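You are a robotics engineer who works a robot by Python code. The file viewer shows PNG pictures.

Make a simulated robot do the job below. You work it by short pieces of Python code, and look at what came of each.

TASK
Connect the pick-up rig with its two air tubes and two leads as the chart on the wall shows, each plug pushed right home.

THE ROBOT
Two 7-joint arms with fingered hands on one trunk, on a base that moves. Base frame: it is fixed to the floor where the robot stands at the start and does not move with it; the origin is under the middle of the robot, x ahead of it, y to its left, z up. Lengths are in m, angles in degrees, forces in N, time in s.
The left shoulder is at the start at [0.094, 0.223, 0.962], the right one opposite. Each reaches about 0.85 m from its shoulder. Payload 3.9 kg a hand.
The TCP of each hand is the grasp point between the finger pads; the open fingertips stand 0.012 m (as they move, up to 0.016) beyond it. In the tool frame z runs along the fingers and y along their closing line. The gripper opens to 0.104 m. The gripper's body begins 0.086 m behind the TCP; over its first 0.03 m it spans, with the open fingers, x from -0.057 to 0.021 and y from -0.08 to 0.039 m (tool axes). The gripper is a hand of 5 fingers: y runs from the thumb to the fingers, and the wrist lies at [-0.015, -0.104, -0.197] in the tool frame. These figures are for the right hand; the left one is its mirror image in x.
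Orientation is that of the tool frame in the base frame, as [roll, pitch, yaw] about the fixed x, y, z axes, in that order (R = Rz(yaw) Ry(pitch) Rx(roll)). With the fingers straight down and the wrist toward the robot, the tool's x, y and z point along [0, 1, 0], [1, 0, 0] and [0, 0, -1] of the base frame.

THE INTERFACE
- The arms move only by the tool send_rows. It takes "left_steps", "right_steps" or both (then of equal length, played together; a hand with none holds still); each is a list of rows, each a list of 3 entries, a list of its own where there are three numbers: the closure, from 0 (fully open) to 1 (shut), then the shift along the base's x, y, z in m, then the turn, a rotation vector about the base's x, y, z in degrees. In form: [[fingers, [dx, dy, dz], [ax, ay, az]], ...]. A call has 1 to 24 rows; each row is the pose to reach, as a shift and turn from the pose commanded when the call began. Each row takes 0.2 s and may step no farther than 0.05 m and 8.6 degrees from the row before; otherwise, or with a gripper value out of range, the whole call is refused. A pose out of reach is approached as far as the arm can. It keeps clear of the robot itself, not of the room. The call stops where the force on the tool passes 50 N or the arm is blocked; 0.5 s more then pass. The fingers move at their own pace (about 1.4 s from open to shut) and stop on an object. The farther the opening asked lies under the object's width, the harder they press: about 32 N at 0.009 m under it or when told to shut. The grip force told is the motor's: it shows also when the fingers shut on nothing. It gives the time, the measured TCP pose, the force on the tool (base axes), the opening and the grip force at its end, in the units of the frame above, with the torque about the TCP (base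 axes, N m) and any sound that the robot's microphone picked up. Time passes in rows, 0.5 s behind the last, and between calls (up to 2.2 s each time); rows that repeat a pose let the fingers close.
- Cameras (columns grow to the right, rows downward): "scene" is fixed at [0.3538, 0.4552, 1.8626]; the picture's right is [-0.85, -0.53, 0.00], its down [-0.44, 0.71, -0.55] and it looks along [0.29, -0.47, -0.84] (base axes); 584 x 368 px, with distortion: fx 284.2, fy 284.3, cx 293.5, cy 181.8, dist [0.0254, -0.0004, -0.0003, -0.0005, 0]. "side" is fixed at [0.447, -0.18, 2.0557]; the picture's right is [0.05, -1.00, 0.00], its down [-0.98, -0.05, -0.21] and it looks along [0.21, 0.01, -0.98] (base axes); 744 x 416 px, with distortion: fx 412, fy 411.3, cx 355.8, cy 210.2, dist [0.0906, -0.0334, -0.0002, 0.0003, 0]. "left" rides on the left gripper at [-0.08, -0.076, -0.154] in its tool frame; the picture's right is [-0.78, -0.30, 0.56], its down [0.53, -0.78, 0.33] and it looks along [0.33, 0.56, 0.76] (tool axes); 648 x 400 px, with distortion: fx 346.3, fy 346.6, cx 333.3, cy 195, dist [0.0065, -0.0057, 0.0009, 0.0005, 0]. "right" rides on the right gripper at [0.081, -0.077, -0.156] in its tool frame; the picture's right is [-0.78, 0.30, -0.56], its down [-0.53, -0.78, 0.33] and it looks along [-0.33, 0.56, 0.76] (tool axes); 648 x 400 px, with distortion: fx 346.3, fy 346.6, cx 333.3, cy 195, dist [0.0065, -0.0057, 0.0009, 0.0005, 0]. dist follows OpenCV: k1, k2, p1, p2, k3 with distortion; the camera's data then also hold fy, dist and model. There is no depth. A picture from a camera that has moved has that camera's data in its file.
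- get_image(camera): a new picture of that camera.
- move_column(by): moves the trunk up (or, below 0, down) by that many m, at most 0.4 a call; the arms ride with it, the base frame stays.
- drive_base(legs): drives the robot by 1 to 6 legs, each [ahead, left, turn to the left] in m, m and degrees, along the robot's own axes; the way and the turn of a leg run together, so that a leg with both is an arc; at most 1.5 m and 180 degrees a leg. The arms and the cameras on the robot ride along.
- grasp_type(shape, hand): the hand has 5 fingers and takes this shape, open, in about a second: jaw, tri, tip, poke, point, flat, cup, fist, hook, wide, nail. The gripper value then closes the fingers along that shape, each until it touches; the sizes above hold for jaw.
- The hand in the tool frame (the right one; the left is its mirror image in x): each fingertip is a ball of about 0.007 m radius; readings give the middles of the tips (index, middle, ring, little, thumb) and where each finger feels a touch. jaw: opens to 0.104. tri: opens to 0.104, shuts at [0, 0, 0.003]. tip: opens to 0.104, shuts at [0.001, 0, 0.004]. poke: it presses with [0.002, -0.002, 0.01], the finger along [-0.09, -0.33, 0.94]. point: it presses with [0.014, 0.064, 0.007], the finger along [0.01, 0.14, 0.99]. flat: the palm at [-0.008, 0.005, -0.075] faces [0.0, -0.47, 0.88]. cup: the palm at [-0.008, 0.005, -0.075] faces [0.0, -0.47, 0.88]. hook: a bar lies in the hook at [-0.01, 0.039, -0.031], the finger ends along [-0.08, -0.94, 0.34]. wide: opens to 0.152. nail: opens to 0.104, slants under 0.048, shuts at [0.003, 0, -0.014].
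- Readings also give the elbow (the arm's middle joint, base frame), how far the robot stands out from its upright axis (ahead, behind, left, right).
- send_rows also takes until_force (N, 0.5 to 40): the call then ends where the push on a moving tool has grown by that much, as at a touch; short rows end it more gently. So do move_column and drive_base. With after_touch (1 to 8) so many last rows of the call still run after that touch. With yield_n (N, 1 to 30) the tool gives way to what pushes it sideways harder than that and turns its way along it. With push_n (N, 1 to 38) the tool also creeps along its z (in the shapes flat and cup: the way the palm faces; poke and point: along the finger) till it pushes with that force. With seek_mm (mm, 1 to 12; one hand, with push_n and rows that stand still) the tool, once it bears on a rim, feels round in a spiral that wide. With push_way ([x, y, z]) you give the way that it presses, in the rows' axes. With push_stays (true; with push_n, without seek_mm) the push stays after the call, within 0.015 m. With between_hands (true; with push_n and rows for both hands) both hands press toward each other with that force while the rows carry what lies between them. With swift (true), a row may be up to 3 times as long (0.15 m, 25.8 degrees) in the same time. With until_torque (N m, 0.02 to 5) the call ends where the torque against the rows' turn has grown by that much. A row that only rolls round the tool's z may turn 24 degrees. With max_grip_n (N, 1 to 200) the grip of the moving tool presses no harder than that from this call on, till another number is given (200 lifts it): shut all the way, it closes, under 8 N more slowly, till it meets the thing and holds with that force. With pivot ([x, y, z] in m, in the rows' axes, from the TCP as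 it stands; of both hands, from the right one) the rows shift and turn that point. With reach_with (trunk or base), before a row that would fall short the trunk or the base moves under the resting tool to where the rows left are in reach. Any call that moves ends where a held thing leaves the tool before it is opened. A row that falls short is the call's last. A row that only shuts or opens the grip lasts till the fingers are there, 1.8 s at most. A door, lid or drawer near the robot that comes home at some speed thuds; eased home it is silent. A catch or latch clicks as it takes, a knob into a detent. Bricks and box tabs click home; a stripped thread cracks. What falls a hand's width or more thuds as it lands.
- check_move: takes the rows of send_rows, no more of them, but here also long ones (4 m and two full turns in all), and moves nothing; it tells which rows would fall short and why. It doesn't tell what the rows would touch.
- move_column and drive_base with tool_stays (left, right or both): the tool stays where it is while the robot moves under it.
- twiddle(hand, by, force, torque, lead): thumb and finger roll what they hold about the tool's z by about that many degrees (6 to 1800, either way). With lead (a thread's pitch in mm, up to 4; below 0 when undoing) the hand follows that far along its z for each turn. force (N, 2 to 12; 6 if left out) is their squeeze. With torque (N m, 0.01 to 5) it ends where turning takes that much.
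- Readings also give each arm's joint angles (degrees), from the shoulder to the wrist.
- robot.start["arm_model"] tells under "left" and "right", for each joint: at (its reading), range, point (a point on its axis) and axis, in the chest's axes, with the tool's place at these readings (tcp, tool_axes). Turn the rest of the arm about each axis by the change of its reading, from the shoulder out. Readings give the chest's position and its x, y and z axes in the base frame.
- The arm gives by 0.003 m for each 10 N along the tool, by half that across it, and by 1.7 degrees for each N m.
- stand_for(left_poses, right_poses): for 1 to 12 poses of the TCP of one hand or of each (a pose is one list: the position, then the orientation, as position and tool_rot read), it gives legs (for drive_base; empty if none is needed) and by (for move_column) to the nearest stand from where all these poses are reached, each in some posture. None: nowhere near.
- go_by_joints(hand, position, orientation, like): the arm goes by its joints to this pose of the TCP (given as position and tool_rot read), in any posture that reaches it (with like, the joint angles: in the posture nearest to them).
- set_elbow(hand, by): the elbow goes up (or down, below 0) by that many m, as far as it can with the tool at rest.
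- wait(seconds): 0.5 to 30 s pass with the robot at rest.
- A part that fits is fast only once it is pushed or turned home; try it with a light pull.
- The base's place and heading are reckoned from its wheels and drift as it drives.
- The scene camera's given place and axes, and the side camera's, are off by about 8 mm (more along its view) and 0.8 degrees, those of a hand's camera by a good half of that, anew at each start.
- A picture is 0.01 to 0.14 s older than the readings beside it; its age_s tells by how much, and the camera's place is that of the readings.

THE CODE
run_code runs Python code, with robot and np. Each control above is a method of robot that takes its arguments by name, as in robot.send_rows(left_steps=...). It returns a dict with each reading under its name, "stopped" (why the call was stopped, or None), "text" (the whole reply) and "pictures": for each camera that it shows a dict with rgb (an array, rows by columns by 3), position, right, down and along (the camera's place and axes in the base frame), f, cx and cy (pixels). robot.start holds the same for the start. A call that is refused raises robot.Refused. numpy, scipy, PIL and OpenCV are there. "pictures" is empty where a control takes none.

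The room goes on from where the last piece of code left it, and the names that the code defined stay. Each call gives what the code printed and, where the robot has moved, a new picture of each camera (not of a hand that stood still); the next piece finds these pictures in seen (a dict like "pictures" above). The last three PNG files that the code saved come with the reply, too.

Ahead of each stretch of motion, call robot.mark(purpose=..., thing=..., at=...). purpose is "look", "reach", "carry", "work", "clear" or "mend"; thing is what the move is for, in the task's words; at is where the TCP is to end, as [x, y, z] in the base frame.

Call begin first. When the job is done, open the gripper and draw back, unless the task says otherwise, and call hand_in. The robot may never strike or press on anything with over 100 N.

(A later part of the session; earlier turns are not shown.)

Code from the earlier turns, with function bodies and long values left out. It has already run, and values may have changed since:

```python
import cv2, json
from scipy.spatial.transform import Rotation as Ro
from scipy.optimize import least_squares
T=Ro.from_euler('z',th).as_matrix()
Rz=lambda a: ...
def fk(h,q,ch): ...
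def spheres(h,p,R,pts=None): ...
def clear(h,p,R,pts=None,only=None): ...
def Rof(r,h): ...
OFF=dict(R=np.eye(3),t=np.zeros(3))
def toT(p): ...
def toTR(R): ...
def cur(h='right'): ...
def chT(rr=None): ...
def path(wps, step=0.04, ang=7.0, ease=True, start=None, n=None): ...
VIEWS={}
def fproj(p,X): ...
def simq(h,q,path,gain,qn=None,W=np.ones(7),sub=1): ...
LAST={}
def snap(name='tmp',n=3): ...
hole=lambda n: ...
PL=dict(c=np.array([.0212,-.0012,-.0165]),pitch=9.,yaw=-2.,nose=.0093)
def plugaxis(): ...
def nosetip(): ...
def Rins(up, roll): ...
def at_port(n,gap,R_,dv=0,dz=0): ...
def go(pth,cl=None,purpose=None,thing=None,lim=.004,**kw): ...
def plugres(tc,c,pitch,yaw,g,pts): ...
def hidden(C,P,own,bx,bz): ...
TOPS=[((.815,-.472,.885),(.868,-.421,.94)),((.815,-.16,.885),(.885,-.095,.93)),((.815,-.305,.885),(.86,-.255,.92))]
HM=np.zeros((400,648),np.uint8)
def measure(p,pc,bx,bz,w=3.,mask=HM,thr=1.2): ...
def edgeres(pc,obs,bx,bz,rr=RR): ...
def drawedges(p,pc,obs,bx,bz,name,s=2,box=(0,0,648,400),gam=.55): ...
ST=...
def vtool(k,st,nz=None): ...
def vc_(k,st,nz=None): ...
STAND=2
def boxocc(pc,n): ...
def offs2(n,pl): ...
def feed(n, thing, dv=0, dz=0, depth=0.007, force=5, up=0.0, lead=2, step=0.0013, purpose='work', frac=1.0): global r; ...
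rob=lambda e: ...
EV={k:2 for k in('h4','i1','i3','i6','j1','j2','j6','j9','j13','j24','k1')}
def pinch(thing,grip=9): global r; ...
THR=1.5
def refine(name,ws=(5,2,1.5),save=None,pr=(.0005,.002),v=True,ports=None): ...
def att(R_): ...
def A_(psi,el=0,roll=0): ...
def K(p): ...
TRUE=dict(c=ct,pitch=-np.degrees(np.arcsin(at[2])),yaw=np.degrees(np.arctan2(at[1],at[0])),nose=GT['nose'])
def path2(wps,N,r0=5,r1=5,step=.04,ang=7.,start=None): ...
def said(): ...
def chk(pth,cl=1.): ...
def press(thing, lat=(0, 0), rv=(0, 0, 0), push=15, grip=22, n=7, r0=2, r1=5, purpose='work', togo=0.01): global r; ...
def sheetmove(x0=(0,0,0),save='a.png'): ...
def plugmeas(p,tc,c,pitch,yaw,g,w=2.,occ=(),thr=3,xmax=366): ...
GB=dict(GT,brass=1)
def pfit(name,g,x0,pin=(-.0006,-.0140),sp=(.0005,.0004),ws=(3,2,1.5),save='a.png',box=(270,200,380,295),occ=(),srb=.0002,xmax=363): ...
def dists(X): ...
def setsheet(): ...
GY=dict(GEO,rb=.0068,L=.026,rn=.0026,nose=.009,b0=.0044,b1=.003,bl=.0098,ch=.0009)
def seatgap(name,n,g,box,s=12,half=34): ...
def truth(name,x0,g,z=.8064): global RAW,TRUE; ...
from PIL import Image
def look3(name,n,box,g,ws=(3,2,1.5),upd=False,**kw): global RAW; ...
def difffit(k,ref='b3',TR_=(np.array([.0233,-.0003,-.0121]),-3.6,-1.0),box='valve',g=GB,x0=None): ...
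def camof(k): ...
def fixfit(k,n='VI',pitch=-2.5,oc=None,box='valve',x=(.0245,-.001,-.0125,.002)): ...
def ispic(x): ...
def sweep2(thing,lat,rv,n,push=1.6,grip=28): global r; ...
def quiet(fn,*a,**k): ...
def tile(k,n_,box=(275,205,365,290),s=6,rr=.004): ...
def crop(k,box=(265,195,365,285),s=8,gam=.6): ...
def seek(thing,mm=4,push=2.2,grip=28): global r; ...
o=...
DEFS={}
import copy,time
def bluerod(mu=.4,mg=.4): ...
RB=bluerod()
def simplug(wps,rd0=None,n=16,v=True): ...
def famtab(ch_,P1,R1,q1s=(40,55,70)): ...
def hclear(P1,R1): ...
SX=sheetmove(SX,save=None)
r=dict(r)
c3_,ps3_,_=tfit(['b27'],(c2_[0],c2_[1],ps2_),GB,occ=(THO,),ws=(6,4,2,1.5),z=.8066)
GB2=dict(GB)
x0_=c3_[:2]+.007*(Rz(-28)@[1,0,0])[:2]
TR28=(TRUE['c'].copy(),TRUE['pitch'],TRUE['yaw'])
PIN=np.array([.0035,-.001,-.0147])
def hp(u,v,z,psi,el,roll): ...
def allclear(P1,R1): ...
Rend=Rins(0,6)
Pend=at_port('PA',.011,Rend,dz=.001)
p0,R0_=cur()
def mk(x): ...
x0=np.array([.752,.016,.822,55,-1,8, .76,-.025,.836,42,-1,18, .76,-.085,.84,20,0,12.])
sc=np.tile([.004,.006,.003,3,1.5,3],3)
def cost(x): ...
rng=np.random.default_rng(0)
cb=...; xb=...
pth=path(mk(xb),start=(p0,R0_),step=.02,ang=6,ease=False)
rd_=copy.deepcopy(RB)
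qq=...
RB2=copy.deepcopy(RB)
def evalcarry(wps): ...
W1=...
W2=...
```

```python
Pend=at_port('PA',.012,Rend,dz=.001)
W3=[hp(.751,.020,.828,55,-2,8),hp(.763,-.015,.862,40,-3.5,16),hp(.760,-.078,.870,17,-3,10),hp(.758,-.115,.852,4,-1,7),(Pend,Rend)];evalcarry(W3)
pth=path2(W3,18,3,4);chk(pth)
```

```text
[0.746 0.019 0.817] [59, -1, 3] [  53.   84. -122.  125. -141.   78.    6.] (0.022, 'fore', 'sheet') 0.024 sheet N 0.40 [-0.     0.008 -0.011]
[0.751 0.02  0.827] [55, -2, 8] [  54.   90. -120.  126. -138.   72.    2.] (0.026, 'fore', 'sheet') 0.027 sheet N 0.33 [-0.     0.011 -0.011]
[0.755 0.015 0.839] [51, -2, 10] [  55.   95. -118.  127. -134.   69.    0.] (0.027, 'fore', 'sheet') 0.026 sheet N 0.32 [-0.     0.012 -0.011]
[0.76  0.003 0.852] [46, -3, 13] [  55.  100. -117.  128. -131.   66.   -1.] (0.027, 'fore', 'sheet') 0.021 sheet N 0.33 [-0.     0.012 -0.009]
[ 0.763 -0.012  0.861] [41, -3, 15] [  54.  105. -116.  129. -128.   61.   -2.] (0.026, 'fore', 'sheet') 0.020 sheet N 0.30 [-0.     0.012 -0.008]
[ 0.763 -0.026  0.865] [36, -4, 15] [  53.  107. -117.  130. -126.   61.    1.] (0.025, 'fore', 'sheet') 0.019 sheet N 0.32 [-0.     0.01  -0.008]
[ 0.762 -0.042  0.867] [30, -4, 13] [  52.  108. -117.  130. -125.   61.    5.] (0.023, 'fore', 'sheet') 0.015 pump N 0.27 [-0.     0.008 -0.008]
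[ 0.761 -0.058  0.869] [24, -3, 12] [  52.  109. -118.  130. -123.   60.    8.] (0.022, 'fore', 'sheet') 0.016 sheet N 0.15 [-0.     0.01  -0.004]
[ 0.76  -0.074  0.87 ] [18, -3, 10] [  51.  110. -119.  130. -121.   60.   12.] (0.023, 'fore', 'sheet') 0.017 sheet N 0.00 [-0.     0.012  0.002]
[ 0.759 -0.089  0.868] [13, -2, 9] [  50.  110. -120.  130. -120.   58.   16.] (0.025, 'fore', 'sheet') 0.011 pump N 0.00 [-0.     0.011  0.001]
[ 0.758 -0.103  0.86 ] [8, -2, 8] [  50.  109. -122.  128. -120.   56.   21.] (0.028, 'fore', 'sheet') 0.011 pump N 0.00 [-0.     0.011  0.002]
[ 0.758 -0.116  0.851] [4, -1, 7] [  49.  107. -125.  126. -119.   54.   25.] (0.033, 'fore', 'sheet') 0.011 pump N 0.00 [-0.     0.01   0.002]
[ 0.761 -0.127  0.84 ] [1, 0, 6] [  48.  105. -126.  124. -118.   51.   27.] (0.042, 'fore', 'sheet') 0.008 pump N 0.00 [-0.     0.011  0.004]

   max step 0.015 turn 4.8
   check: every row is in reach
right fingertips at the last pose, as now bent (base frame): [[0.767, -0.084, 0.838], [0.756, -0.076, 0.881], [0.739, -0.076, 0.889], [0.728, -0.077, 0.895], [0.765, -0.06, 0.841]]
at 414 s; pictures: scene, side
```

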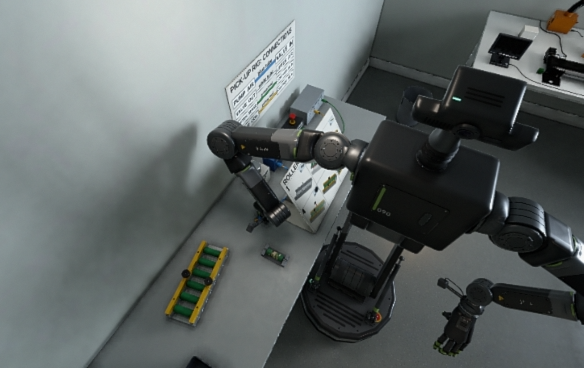

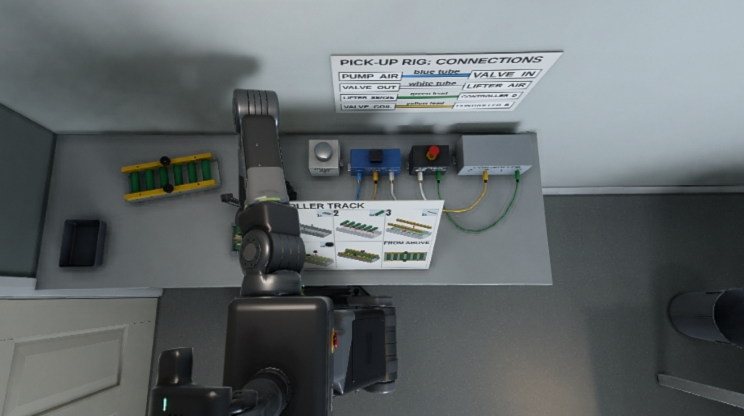

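```python
go(pth,[1.]*len(pth),'carry','blue tube',max_grip_n=26);said()
SX=sheetmove(SX,save=None);setsheet()
look3('b29','PA','pump',GB2)
o=difffit('b29','b28',TR28,box='pump',g=GB2,x0=np.r_[.0234,-.001,-.0147,1,0]);offs2('PA',o);print(r['right_fingertips'],(T@OFF['R'].T).T@r['right_force'],r['right_ft_torque'])
```

```text
t 418.0 stopped None | pos [0.762, -0.0726, 0.8239] T [ 0.7557 -0.1217  0.8239] rot [-173.7, 0.5, 5.4] F [1.3, 1.4, -0.6] w 0.0056 25.9 q [46.9, 104.9, -125.7, 124.0, -119.0, 50.2, 27.3] el [0.8388, -0.0599, 1.3143] chest [0.2965, -0.0795, 1.2729]
    right_touch : [[0.0043, 0.0061, -0.0138], None, None, None, [0.003, -0.0074, -0.0151]]
    right joints allow a turn about the tool's z of : [150.0, -40.0]
   now [ 0.7561 -0.1263  0.8239] aim [ 0.7577 -0.1269  0.8256] elbow [ 0.84 -0.12  1.31] (0.036, 'wrist', 'sheet')
    []
Traceback (most recent call last):
  File "code346", line 2, in <module>
    SX=sheetmove(SX,save=None);setsheet()
  File "code187", line 10, in sheetmove
    pn=avg('side',6);cR=wcam(S2,'S');cN=wcam(pn,'S');X=sheetpts();A_i=hp(S2['rgb']);B_i=hp(pn['rgb']);ref=map_coordinates(A_i,fproj(cR,X).T[::-1],order=1);gN=pn['rgb'].mean(2)
                                                                      ~~^^^^^^^^^^^
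TypeError: hp() missing 5 required positional arguments: 'v', 'z', 'psi', 'el', and 'roll'
at 418 s; pictures: scene, right, side
```

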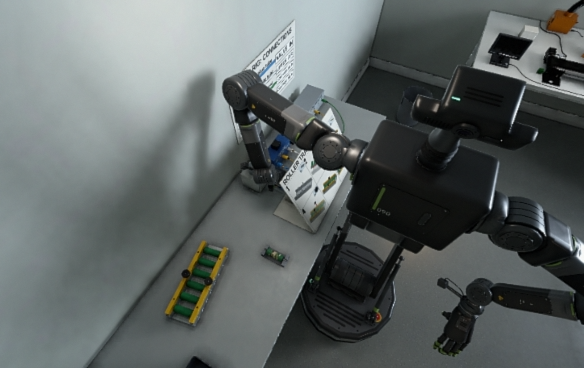

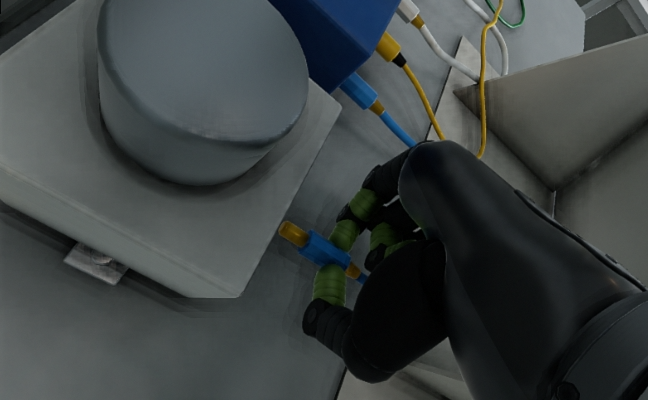

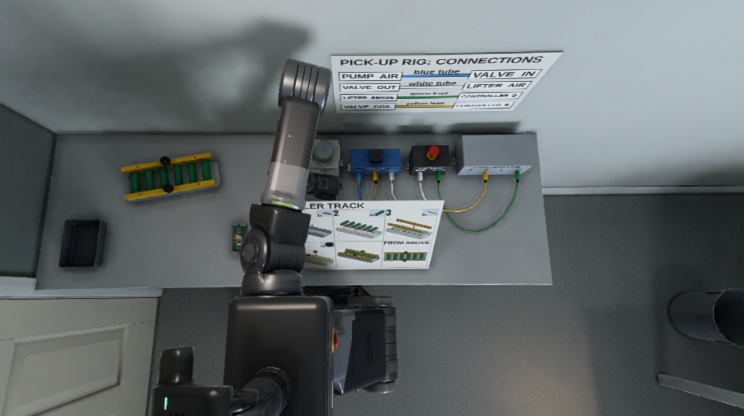

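```python
hpose=hp;exec(DEFS['hp'][-1][1]);print({n:[k for k,s in DEFS[n]] for n in('hp','mk','cost','allclear','crop','tile','seek','quiet','hclear','famtab') if n in DEFS})
SX=sheetmove(SX,save=None);setsheet()
look3('b29','PA','pump',GB2)
o=difffit('b29','b28',TR28,box='pump',g=GB2,x0=np.r_[.0234,-.001,-.0147,1,0]);offs2('PA',o);print(r['right_fingertips'],(T@OFF['R'].T).T@r['right_force'],r['right_ft_torque'])
Image.fromarray(np.hstack([crop('b28'),crop('b29')])).save('b.png')
drawedges(VIEWS['b29'],VIEWS['b29']['pc'],measure(VIEWS['b29'],VIEWS['b29']['pc'],ST['bx'],ST['bz'],w=2,thr=THR),ST['bx'],ST['bz'],'c.png')
```

```text
{'hp': ['code187'], 'mk': ['code150'], 'crop': ['code1', 'code194', 'code307'], 'tile': ['code306'], 'seek': ['code310'], 'quiet': ['code305']}
sheet moved by u -0.0251 v 0.0292 turn -0.8  -> 0.0385 corners [0.0377, 0.0415, 0.0355, 0.0396]
b29 TCP [ 0.7567 -0.1272  0.8244] vs readings [-0.1 -0.9  0.3] sd [0.2 0.1 0.5] rot [ 0.12 -0.05  0.13] [('p010', 21, -0.1), ('p201', 20, -0.4), ('v101', 7, 0.1)] {}
b29 c [ 0.0234 -0.0009 -0.0147] pitch 2.4(0.8) yaw -0.4 rb 0.00662 at pinch [ 0.0033 -0.0008 -0.0138] tip [ 0.0374 -0.001  -0.0153] rms 0.35
   nose-hole mm [-13.    0.2  -0.1] pinch [-47.4  -0.7  -1.3] plug up 2.0 left 1.6
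   nose-hole mm [-13.   -0.1  -0.2] pinch [-47.5  -0.4  -0.2] plug up 0.0 left 0.5
b28 c [ 0.0232 -0.0005 -0.0145] pitch 2.0(0.8) yaw -0.1 rb 0.00700 at pinch [ 0.0033 -0.0005 -0.0138] tip [ 0.0372 -0.0006 -0.0149] rms 0.28
b29 c [ 0.0233 -0.0008 -0.0145] pitch 2.3(0.8) yaw -0.4 rb 0.00663 at pinch [ 0.0033 -0.0007 -0.0137] tip [ 0.0373 -0.0009 -0.0151] rms 0.34
   diff [ 0.0235 -0.0012 -0.0151] 0.9 0.6
   nose-hole mm [-12.9   0.2  -0. ] pinch [-47.5  -0.2  -0.3] plug up 0.4 left 0.8
[[0.0036, 0.0094, -0.0129], [-0.008, -0.0035, -0.0576], [-0.0252, -0.0048, -0.0655], [-0.037, -0.0052, -0.0699], [0.0034, -0.0134, -0.0165]] [ 1.3971  1.3031 -0.6   ] [-0.02, 0.01, 0.0]
at 418 s; pictures: a.png, b.png, c.png
```

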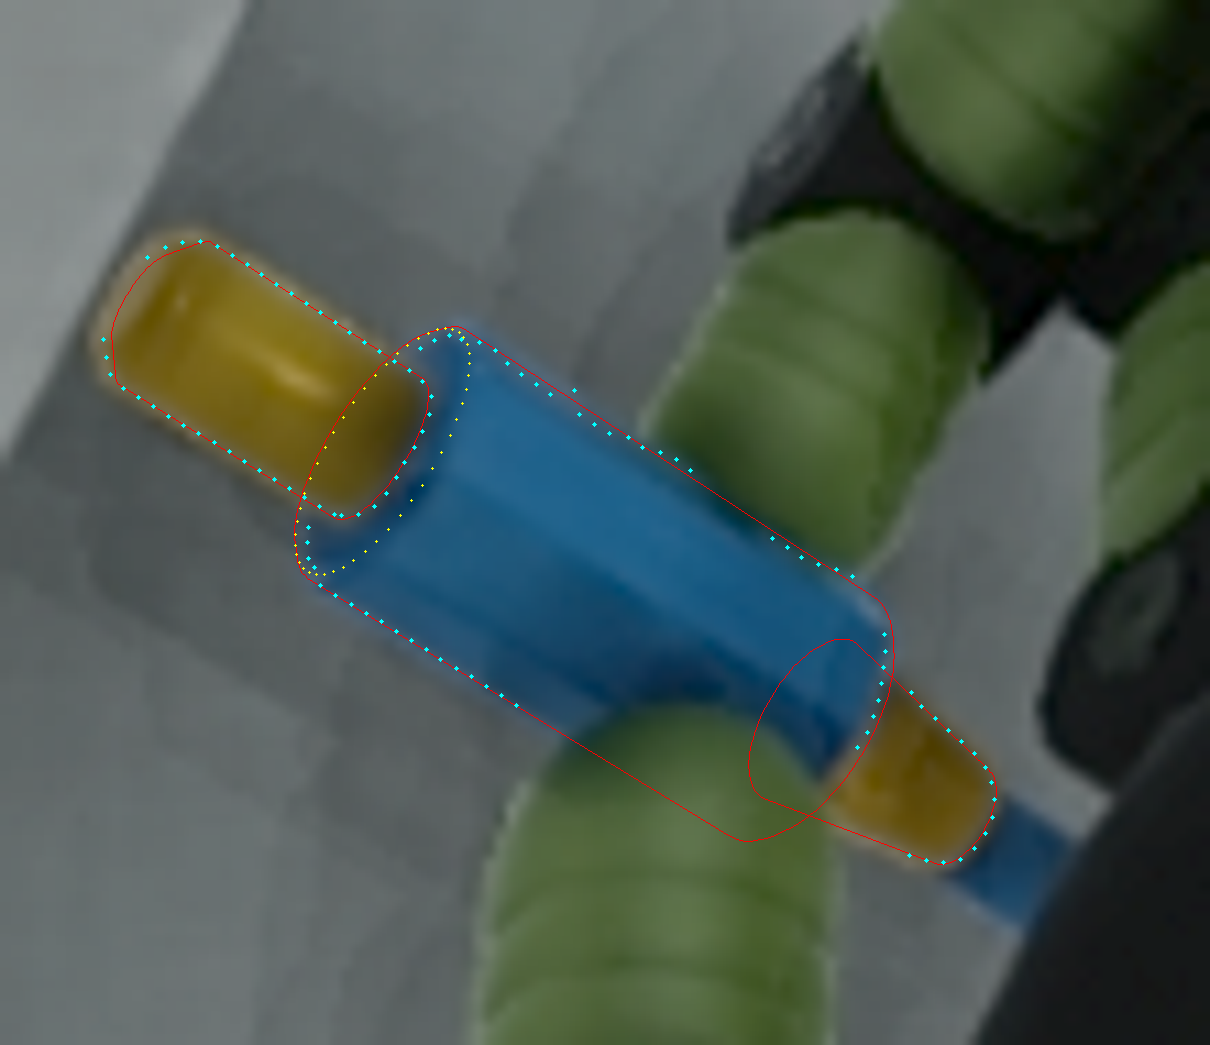

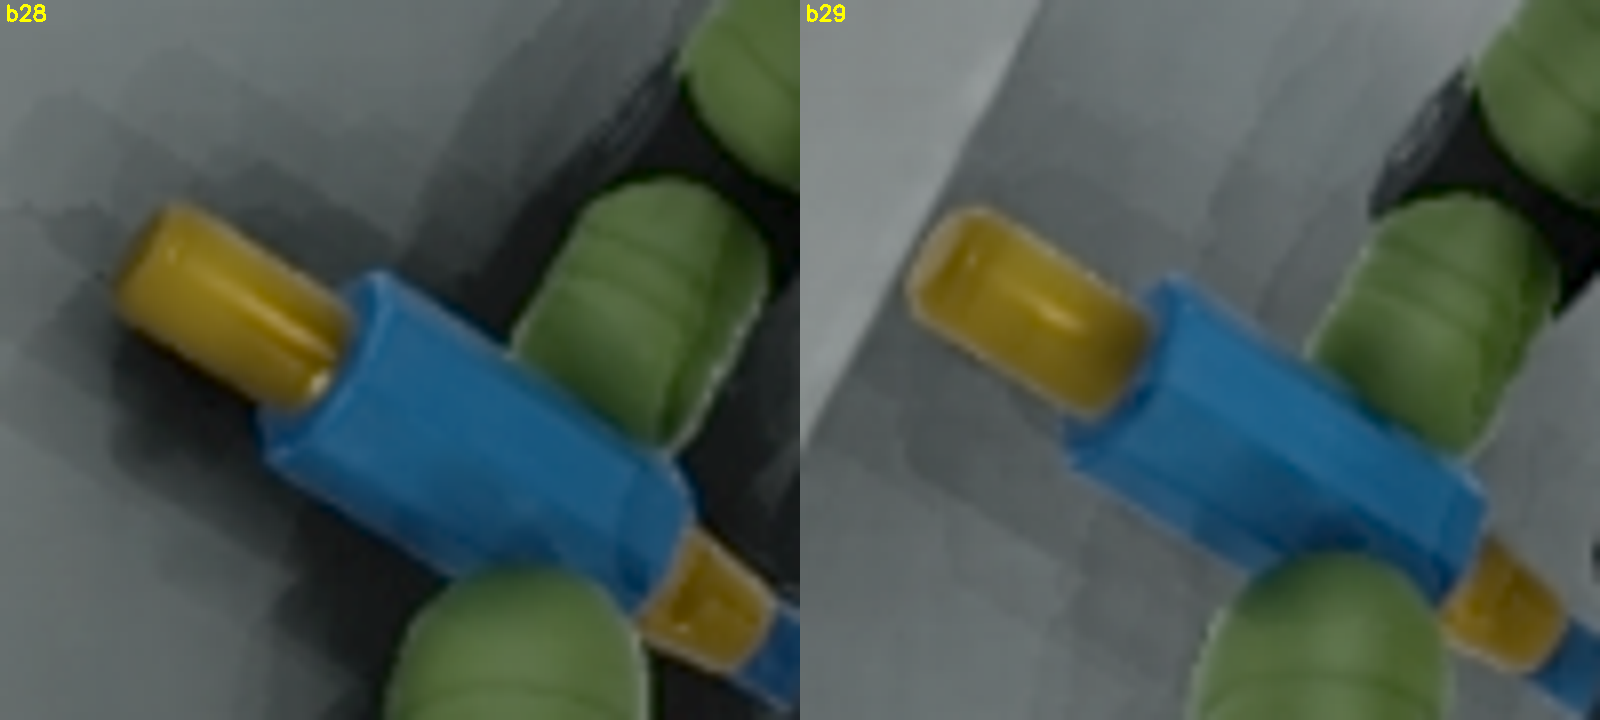

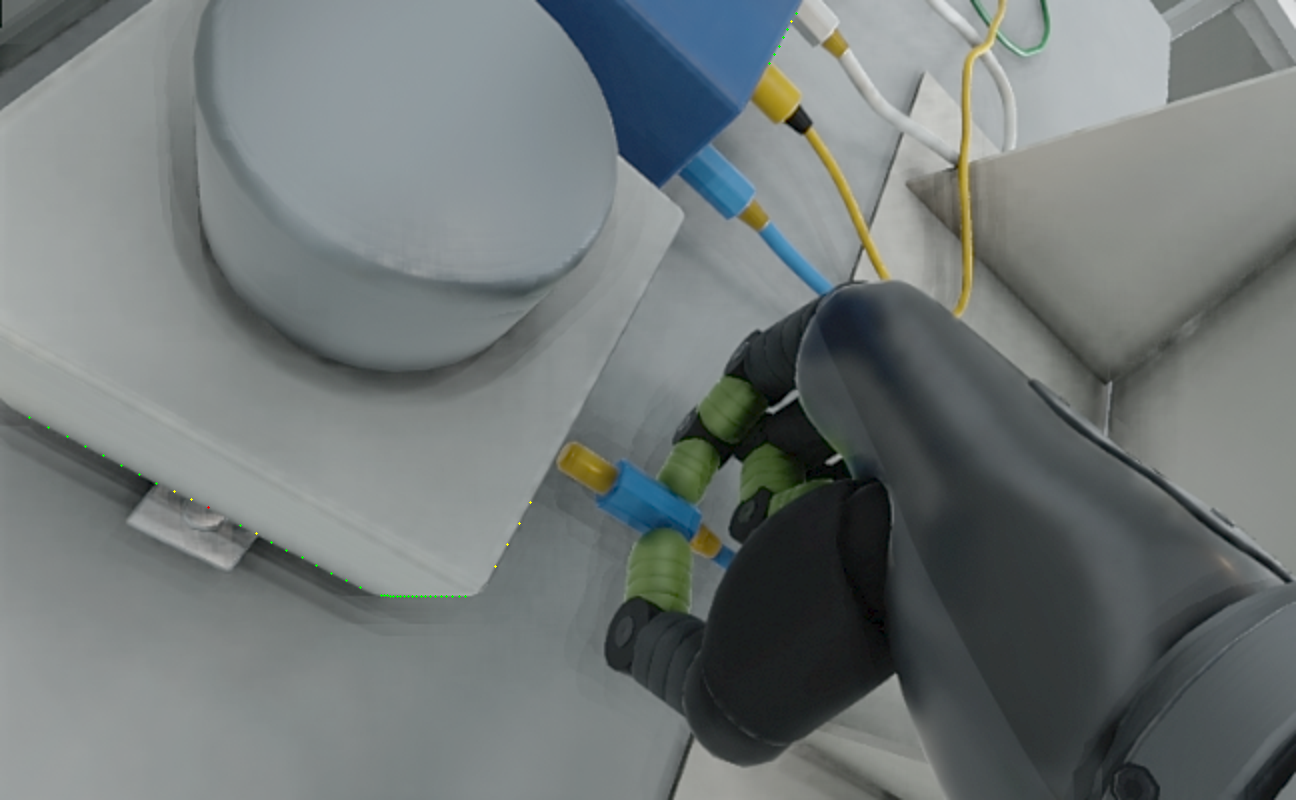

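```python
print(THR)
for ws in((8,8),(4,2,1.5)):
    refine('b29',ws=ws);offs2('PA',o)
    for n_,g_ in(('VI',GB),('VC',GY)):seatgap('b29',n_,g_,'valve')
p=VIEWS['b29'];pc=p['pc'];im=np.array(Image.fromarray((255*(p['rgb']/255.)**.7).astype(np.uint8)).crop((160,20,420,310)).resize((1300,1450),Image.BICUBIC))
for nm_ in('pump','valve'):
    u0,u1,v0,v1=ST['bx'][nm_];z0,z1=ST['bz']
    for a_,b_ in(((u0,v0,z1),(u0,v1,z1)),((u0,v0,z1),(u1,v0,z1)),((u0,v1,z1),(u1,v1,z1)),((u0,v1,z0),(u0,v1,z1)),((u0,v1,z0),(u1,v1,z0))):
        X=np.linspace(a_,b_,40);uv=((fproj(pc,X)+.5-[160,20])*5).round().astype(int)
        for q_ in uv:cv2.circle(im,tuple(q_.tolist()),1,(255,0,0),-1)
Image.fromarray(im).save('a.png');print(ST['rr'])
```

```text
1.5
b29 TCP [ 0.7567 -0.1272  0.8244] vs readings [-0.1 -0.9  0.3] sd [0.2 0.1 0.5] rot [ 0.12 -0.05  0.13] [('p010', 21, -0.1), ('p201', 20, -0.4), ('v101', 7, 0.1)] {}
   nose-hole mm [-12.9   0.2  -0. ] pinch [-47.5  -0.2  -0.3] plug up 0.4 left 0.8
b29 VI front stands -0.2 mm off the face, side 1.3 mm, yaw -2.0
b29 VC front stands -0.3 mm off the face, side 3.3 mm, yaw 1.3
b29 TCP [ 0.7567 -0.1272  0.8244] vs readings [-0.1 -0.9  0.3] sd [0.2 0.1 0.5] rot [ 0.12 -0.05  0.13] [('p010', 20, -0.1), ('p201', 20, -0.4), ('v101', 7, 0.1)] {}
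   nose-hole mm [-12.9   0.2  -0. ] pinch [-47.5  -0.2  -0.3] plug up 0.4 left 0.8
b29 VI front stands -0.2 mm off the face, side 1.3 mm, yaw -2.0
b29 VC front stands -0.3 mm off the face, side 3.3 mm, yaw 1.3
0.0026883820776291006
at 418 s; pictures: a.png
```

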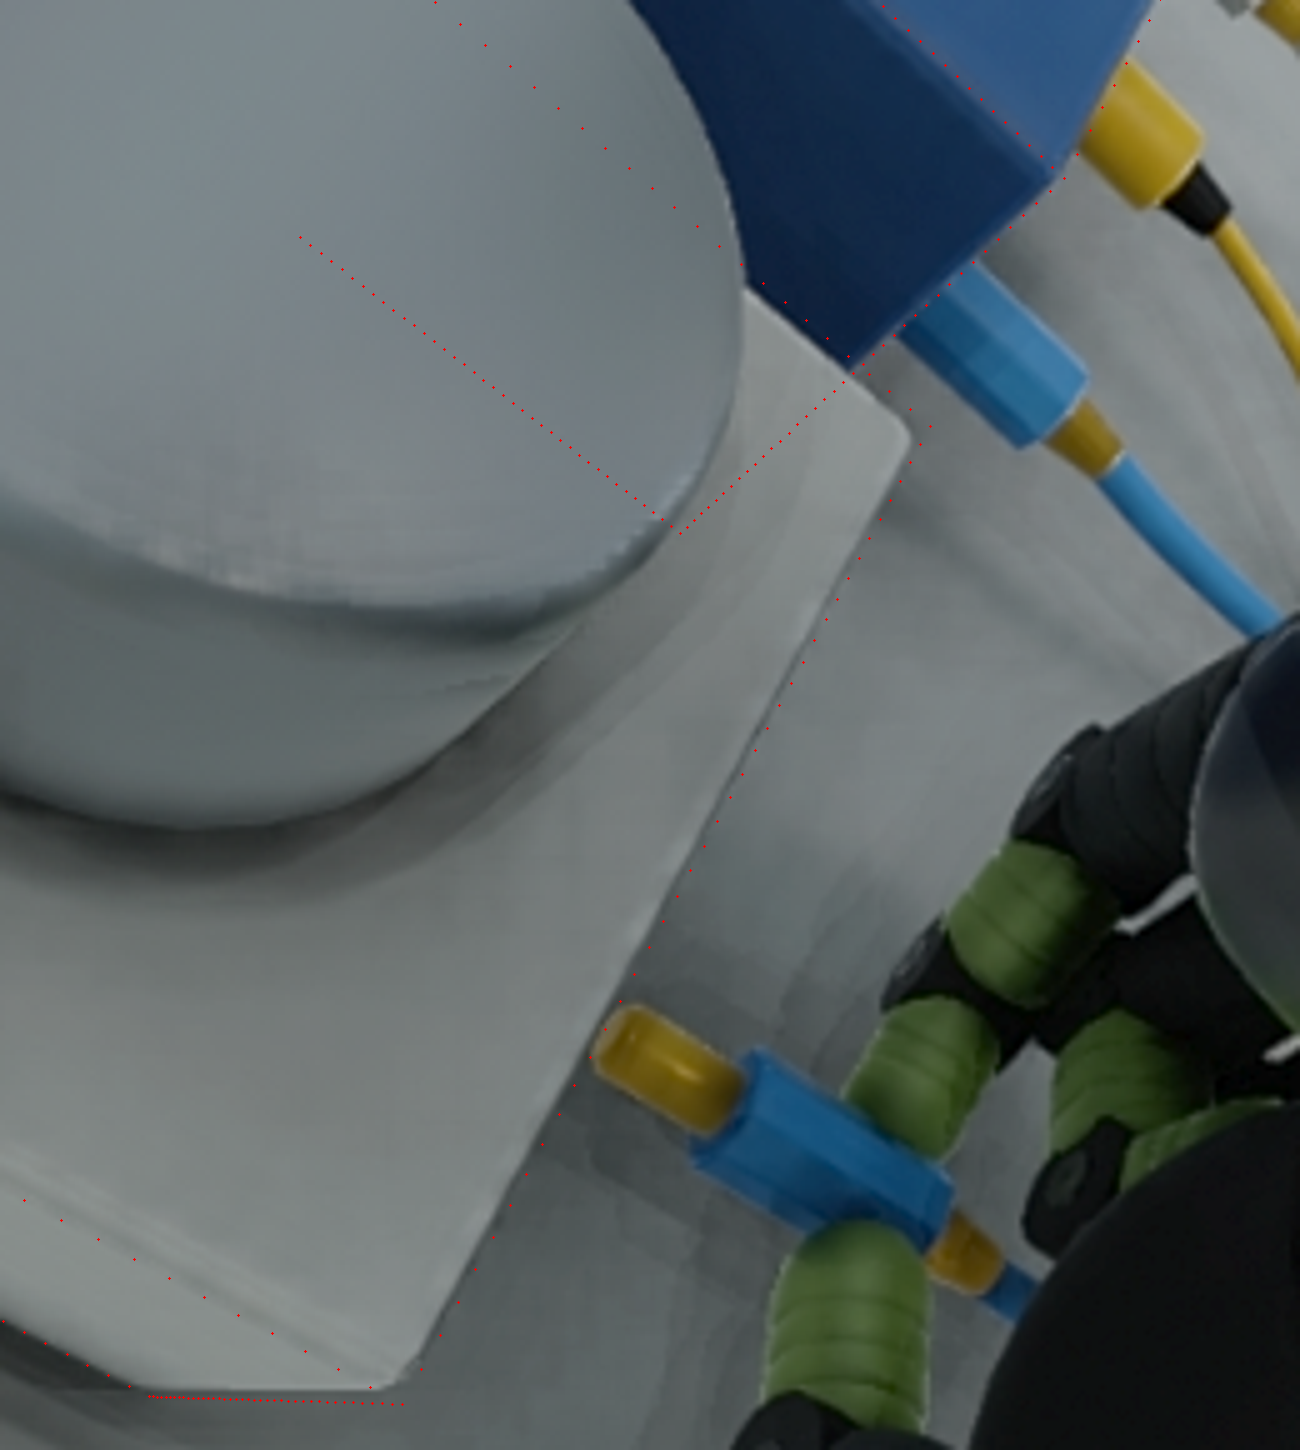

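```python
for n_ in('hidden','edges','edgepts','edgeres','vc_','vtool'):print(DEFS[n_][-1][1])
Image.fromarray((VIEWS['b29']['rgb']*(1-.6*(HM>0)[...,None])).astype(np.uint8)).save('a.png')
```

```text
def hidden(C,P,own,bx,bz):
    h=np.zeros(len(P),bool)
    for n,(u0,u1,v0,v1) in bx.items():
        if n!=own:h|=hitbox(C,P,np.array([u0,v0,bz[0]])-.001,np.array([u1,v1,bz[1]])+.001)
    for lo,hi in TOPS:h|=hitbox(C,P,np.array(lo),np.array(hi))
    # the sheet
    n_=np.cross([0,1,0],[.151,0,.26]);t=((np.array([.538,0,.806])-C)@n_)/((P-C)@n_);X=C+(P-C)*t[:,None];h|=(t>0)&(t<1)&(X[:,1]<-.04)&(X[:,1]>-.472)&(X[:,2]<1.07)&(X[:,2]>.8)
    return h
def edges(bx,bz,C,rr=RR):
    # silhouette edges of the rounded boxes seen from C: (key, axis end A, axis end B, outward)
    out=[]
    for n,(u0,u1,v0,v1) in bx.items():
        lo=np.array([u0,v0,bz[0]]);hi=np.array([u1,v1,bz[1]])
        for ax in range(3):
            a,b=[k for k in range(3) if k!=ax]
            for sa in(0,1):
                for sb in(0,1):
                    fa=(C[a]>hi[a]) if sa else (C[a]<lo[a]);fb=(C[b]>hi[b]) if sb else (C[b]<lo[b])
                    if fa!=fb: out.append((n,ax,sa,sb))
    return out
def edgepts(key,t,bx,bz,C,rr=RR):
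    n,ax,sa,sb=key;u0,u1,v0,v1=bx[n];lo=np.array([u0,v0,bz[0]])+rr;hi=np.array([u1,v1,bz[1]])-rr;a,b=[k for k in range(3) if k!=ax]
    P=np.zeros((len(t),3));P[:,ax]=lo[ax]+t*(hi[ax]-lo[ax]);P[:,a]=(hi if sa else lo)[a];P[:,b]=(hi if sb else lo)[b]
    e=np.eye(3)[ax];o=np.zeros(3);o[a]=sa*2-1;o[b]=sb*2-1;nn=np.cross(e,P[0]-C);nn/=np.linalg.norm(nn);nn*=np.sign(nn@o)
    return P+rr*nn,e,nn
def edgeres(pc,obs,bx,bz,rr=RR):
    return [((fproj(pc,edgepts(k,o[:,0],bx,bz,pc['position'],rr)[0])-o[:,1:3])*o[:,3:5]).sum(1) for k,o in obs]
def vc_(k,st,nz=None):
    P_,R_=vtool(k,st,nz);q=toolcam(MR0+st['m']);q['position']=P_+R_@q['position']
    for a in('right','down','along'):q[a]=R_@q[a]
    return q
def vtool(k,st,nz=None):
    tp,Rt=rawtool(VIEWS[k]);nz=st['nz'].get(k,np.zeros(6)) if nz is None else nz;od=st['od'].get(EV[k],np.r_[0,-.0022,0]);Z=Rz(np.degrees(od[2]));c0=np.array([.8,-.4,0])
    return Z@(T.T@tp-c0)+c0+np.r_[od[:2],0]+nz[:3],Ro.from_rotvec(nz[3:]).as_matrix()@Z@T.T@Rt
at 418 s; pictures: a.png
```

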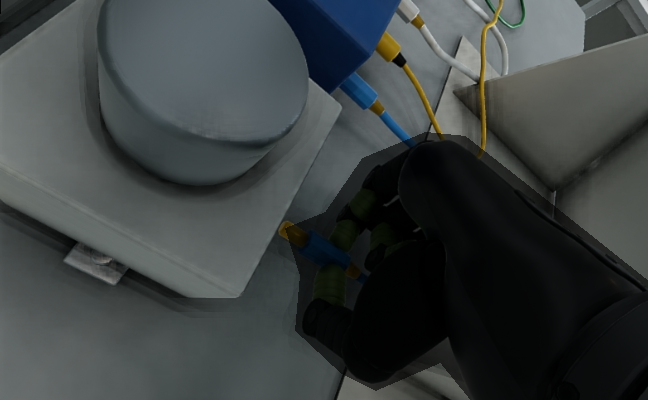

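```python
print(TOPS)
hidden0=hidden;TOPS0=list(TOPS)
def hidden(C,P,own,bx,bz):
    TOPS[:]=[t for t in TOPS0 if t[0][1]<-.2];h=hidden0(C,P,own,bx,bz);TOPS[:]=TOPS0
    for z_ in np.linspace(.886,.918,9):
        t=(z_-C[2])/(P[:,2]-C[2]);X=C+(P-C)*t[:,None];h|=(t>0)&(t<1)&(np.hypot(X[:,0]-.852,X[:,1]+.1273)<.029)
    return h
def refine3(name,plugs=(('VI',GB,.0004),('VC',GY,.0004)),ws=(5,2,1.5),pr=(.0007,.002),save=None):
    p=VIEWS[name];EV0=EV.get(name);EV[name]=STAND;nz=np.zeros(6)
    P0,R0=vtool(name,ST,nz);Pr,Rr=toT(p['r']['right_position']),toTR(Rof(p['r'],'right'));m0=np.r_[Pr-P0,Ro.from_matrix(Rr@R0.T).as_rotvec()]/2;nz=m0.copy()
    for w in ws:
        pc=vc_(name,ST,nz);ob=measure(p,pc,ST['bx'],ST['bz'],w=w,thr=THR);pp=[]
        for n,g_,gap in plugs:
            c_=hole(n)-[gap,0,0];m_=fproj(pc,c_-[.02,0,0])[0]
            if 15<m_[1]<385:
                t=plugmeas(p,pc,c_,0,0,g_,w,occ=(boxocc(pc,'valve'),boxocc(pc,'pump')),xmax=999);t.pop('nose',None)
                if t:pp.append((c_,g_,t))
        def parts(x):
            pc=vc_(name,ST,x);return edgeres(pc,ob,ST['bx'],ST['bz'],ST['rr']),[plugres(pc,c_,0,0,g_,t) for c_,g_,t in pp]
        def res(x):
            a_,b_=parts(x);return np.concatenate([(x-m0)/np.r_[np.ones(3)*pr[0],np.ones(3)*pr[1]]]+[rob(e/.35)/np.sqrt(max(1,len(e)/3)) for e in a_]+[rob(e/.5)/np.sqrt(max(1,len(e)/8)) for e in b_])
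        s_=least_squares(res,nz,x_scale=.001);nz=s_.x
    ST['nz'][name]=nz;P_,R_=vtool(name,ST);pc=vc_(name,ST);sd=np.sqrt(np.diag(np.linalg.inv(s_.jac.T@s_.jac)));p['ref']=(P_,R_);p['pc']=pc;a_,b_=parts(nz)
    if EV0 is None:del EV[name]
    print(name,'TCP',P_.round(4),'vs readings',((P_-(Pr+P0)/2)*1000).round(1),'sd',(sd[:3]*1000).round(1),'rot',np.degrees(nz[3:]-m0[3:]).round(2),[(kk[0][0]+'%d%d%d'%kk[1:],len(e),round(float(np.median(e)),1)) for (kk,o_),e in zip(ob,a_) if len(e)>2],[round(float(np.sqrt(np.mean(e**2))),2) for e in b_])
    if save:drawedges(p,pc,ob,ST['bx'],ST['bz'],save)
    LAST['ref']=(P_,R_);return P_,R_
refine3('b29',plugs=());offs2('PA',o)
for n_,g_ in(('VI',GB),('VC',GY)):seatgap('b29',n_,g_,'valve')
refine3('b29',save='a.png');offs2('PA',o)
for n_,g_ in(('VI',GB),('VC',GY)):seatgap('b29',n_,g_,'valve')
```

```text
[((0.815, -0.472, 0.885), (0.868, -0.421, 0.94)), ((0.815, -0.16, 0.885), (0.885, -0.095, 0.93)), ((0.815, -0.305, 0.885), (0.86, -0.255, 0.92))]
b29 TCP [ 0.7569 -0.1271  0.8246] vs readings [ 0.1 -0.8  0.4] sd [0.1 0.1 0.2] rot [ 0.09 -0.06  0.05] [('p010', 20, -0.2), ('p101', 15, -0.5), ('p111', 5, 0.1), ('p201', 20, -0.4), ('v101', 11, 0.2), ('v201', 8, 0.3)] []
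   nose-hole mm [-12.7   0.4   0.2] pinch [-47.2  -0.1  -0.1] plug up 0.4 left 0.7
b29 VI front stands -0.2 mm off the face, side 1.2 mm, yaw -2.1
b29 VC front stands -0.2 mm off the face, side 3.1 mm, yaw 1.3
b29 TCP [ 0.7568 -0.1271  0.8249] vs readings [-0.1 -0.8  0.8] sd [0.1 0.1 0.2] rot [-0.03 -0.01  0.13] [('p010', 20, -0.1), ('p101', 21, -0.3), ('p111', 5, 0.0), ('p201', 20, -0.7), ('v101', 11, 0.3), ('v201', 8, 0.3)] [0.93, 0.71]
   nose-hole mm [-12.8   0.4   0.5] pinch [-47.4  -0.1   0.3] plug up 0.3 left 0.8
b29 VI front stands 0.0 mm off the face, side 0.7 mm, yaw -1.9
b29 VC front stands 0.4 mm off the face, side -1.0 mm, yaw -2.2
at 418 s; pictures: a.png
```

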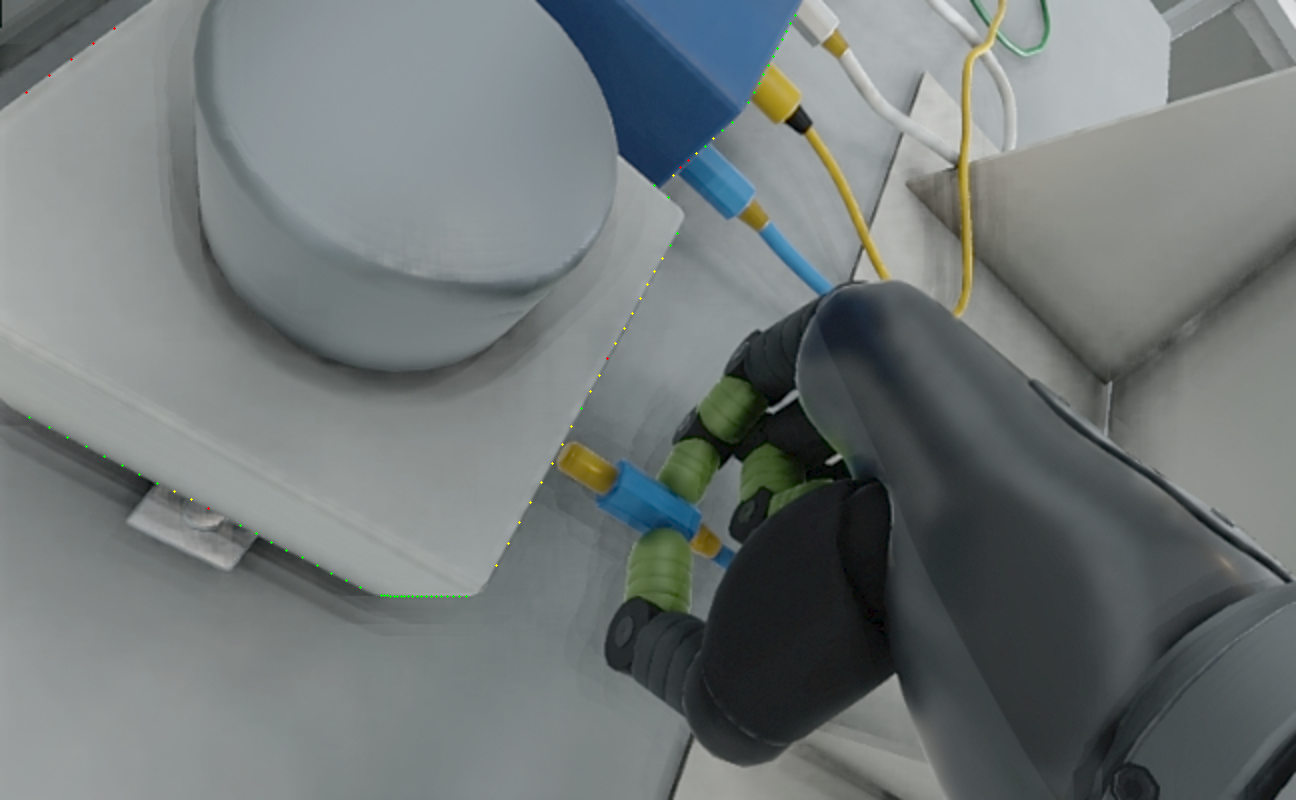

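```python
PL.update(o);feed('PA','blue tube',dv=0,dz=.0007,depth=.008,force=2.5,up=1.,lead=3,step=.0013)
def look4(name,**kw):
    snap(name,8);refine3(name,**kw);o_=pfit(name,GB2,np.r_[PL['c'],PL['pitch'],PL['yaw']],occ=[boxocc(VIEWS[name]['pc'],'pump')],ws=(3,2,1.5));offs2('PA',o_);offs2('PA',PL);return o_
GB2['rb']=.0067
o30=look4('b30')
```

```text
rows 2 q [  46.  106. -124.  121. -116.   50.   23.] el [ 0.83 -0.12  1.32] (0.044, 'wrist', 'sheet') (0.009, 'hand', 'pump') miss 0.000
t 420.4 stopped stopped in row 10 (right hand): the force on the tool changed by as much as was asked; the commanded pose now lies on the row's line, as far along as the tool got | pos [0.7804, -0.0724, 0.8254] T [ 0.7741 -0.1227  0.8254] rot [-173.8, -0.1, 4.5] F [-0.7, -0.3, -0.6] w 0.0056 26.0 q [46.6, 106.0, -124.5, 121.6, -116.0, 49.7, 24.1] el [0.8399, -0.0599, 1.3174] chest [0.2967, -0.0787, 1.2728]
    right_touch : [[0.0039, 0.0044, -0.014], None, None, None, [0.0027, -0.0074, -0.0148]]
    right joints allow a turn about the tool's z of : [150.0, -40.0]
    stopped in row 10 (right hand) : the force on the tool changed by as much as was asked; the commanded pose now lies on the row's line, as far along as the tool got
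   rows 11 F table [-0.7 -0.2 -0.6] []
b30 TCP [ 0.7741 -0.1277  0.8258] vs readings [-0.6 -0.4  0.4] sd [0.1 0.1 0.2] rot [-0.08  0.03  0.02] [('p010', 21, -0.1), ('p101', 10, 0.1), ('p111', 18, -0.1), ('p201', 20, -0.2), ('p211', 16, -0.1), ('v101', 16, 0.0), ('v201', 7, 0.4)] [0.86, 0.69]
b30 c [ 0.0237 -0.001  -0.0136] pitch -1.1(1.8) yaw -0.7 rb 0.00666 at pinch [ 0.0033 -0.0007 -0.014 ] tip [ 0.0377 -0.0012 -0.0133] rms 0.23
   nose-hole mm [ 4.5 -0.5 -0.3] pinch [-30.2  -1.3   0.3] plug up -0.9 left 1.2
   nose-hole mm [ 4.3 -0.9  1.8] pinch [-30.2  -0.7   1.2] plug up 0.9 left -0.3
at 420 s; pictures: scene, right, side, a.png
```

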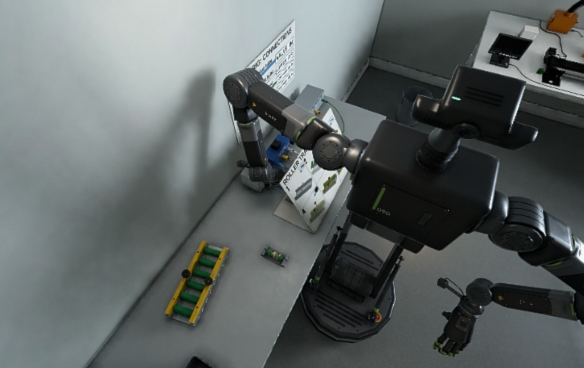

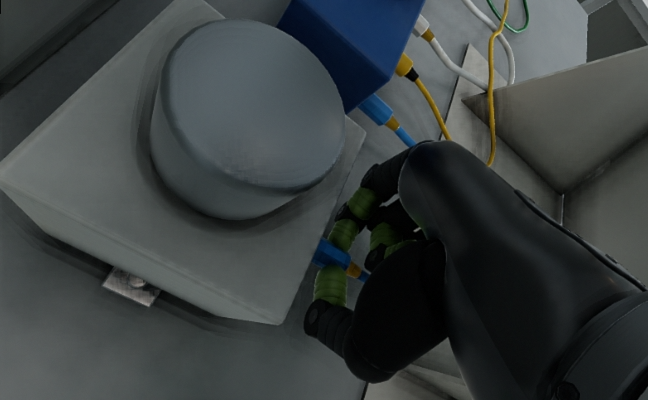

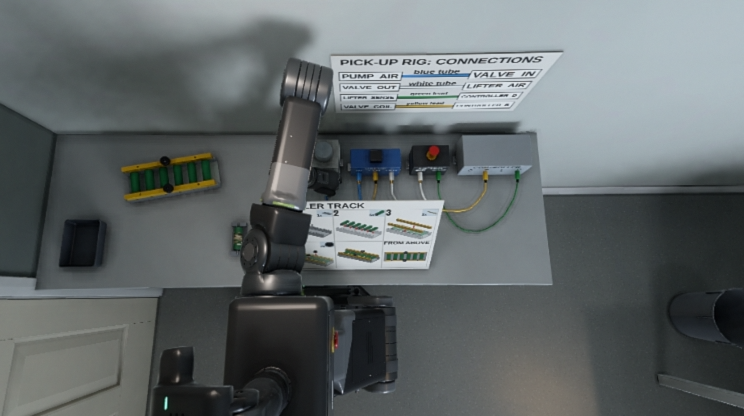

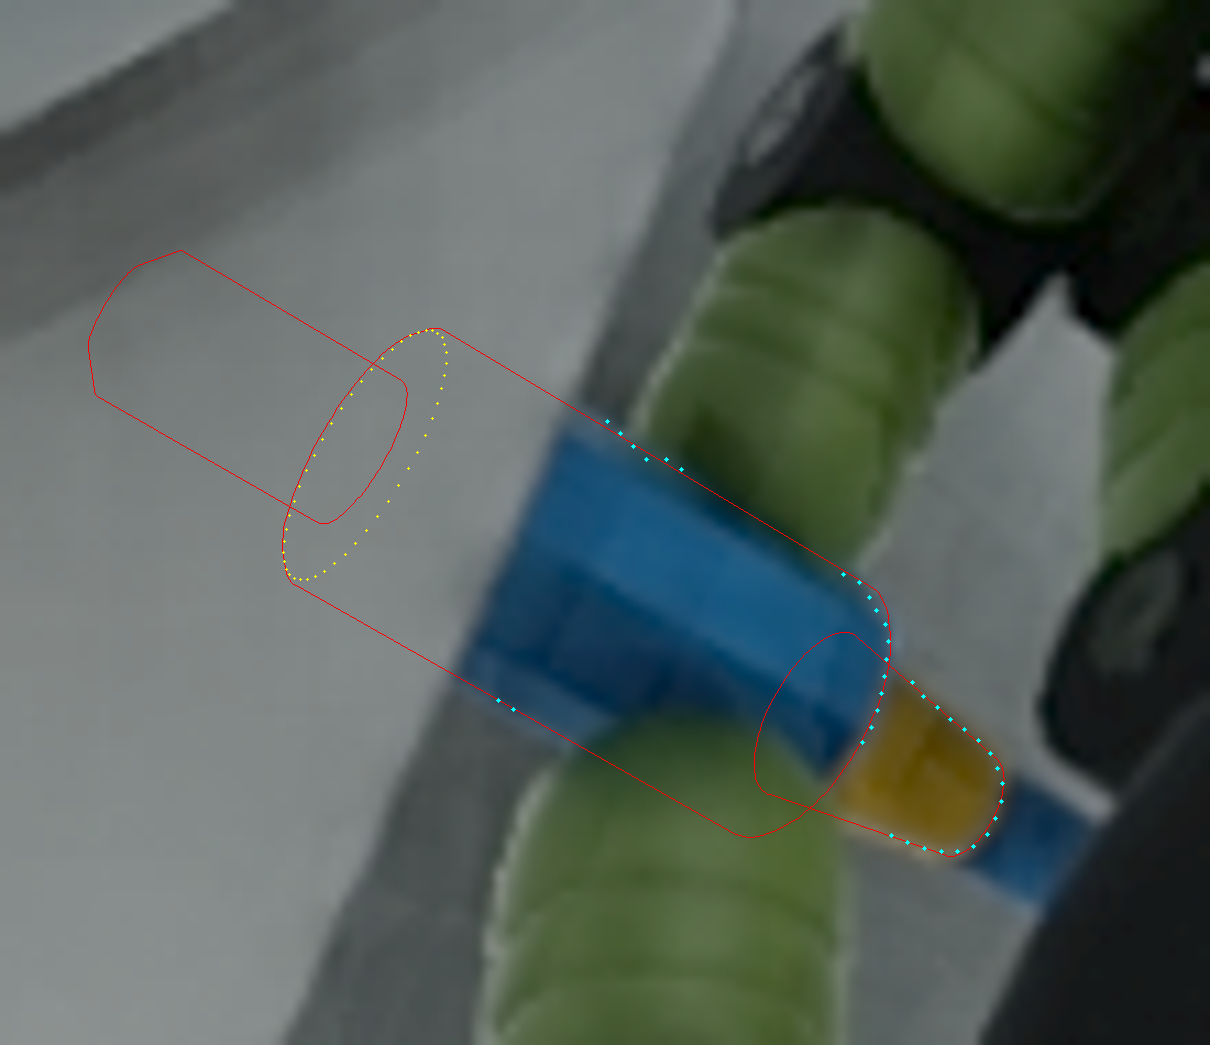

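```python
P_,R_=LAST['ref'];pin_=R_@np.array([.003,-.001,-.014])
for rv in((0,0,0),(0,-4,-3),(0,-6,-4),(0,-6,-2)):
    Q=Ro.from_rotvec(np.radians(rv)).as_matrix();print(rv,clear('right',P_+pin_-Q@pin_+[.012,0,0],Q@R_),hclear(P_+pin_-Q@pin_+[.002,0,0],Q@R_))
press('blue tube',lat=(.0005,-.0002),rv=(0,-6,-3.5),push=20,grip=30,n=11,r0=0,r1=5,togo=.012)
print(r['right_ft_torque']);PL.update(c=np.array([.0215,-.001,-.0125]),pitch=-5.,yaw=-2.)
o31=look4('b31')
```

```text
(0, 0, 0) (0.001, 'hand', 'pump') (0.052, 'wrist', np.int64(17))
(0, -4, -3) (0.006, 'hand', 'pump') (0.044, 'wrist', np.int64(17))
(0, -6, -4) (0.007, 'hand', 'pump') (0.04, 'wrist', np.int64(17))
(0, -6, -2) (0.006, 'hand', 'pump') (0.037, 'wrist', np.int64(17))
   end clearance (0.006, 'hand', 'pump') [-3, 6, 6]
t 422.9 stopped None | pos [0.7949, -0.0693, 0.8251] T [ 0.7888 -0.1205  0.8251] rot [-173.5, -6.0, 0.8] F [-18.3, -2.1, -0.4] w 0.0056 30.3 q [46.9, 105.1, -124.5, 120.7, -119.0, 51.1, 32.1] el [0.8381, -0.0582, 1.3131] chest [0.2918, -0.0808, 1.273]
    left_mean force : [0.01, 0.07, 0.23]
    right_mean force : [-15.41, -1.8, -0.76]
    right_touch : [[0.0025, 0.0056, -0.014], None, None, None, [-0.0005, -0.0077, -0.0161]]
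    right joints allow a turn about the tool's z of : [150.0, -40.0]
    heard : snap
   F table [-18.4  -0.8  -0.4] moved [14.7  2.1 -0.3]
    ['heard: snap']
[0.04, -0.25, -0.16]
b31 TCP [ 0.7886 -0.1261  0.8259] vs readings [-0.8 -0.6  0.6] sd [0.1 0.1 0.2] rot [-0.15  0.08  0.12] [('p001', 3, -0.1), ('p010', 19, 0.0), ('p111', 21, -0.0), ('p201', 20, -0.3), ('p211', 20, -0.1), ('v101', 17, -0.1), ('v201', 9, 0.2), ('v211', 5, -0.2)] [0.88, 0.64]
b31 c [ 0.0206 -0.0018 -0.0119] pitch -6.7(4.2) yaw -3.5 rb 0.00665 at pinch [ 0.0033 -0.0008 -0.0139] tip [ 0.0344 -0.0027 -0.0103] rms 0.19
   nose-hole mm [14.5  0.8  0.4] pinch [-17.    0.3   0.6] plug up -0.4 left 1.0
   nose-hole mm [15.4 -0.5  1.4] pinch [-17.1  -0.1   0.7] plug up 1.2 left -0.6
at 423 s; pictures: scene, right, side, a.png
```

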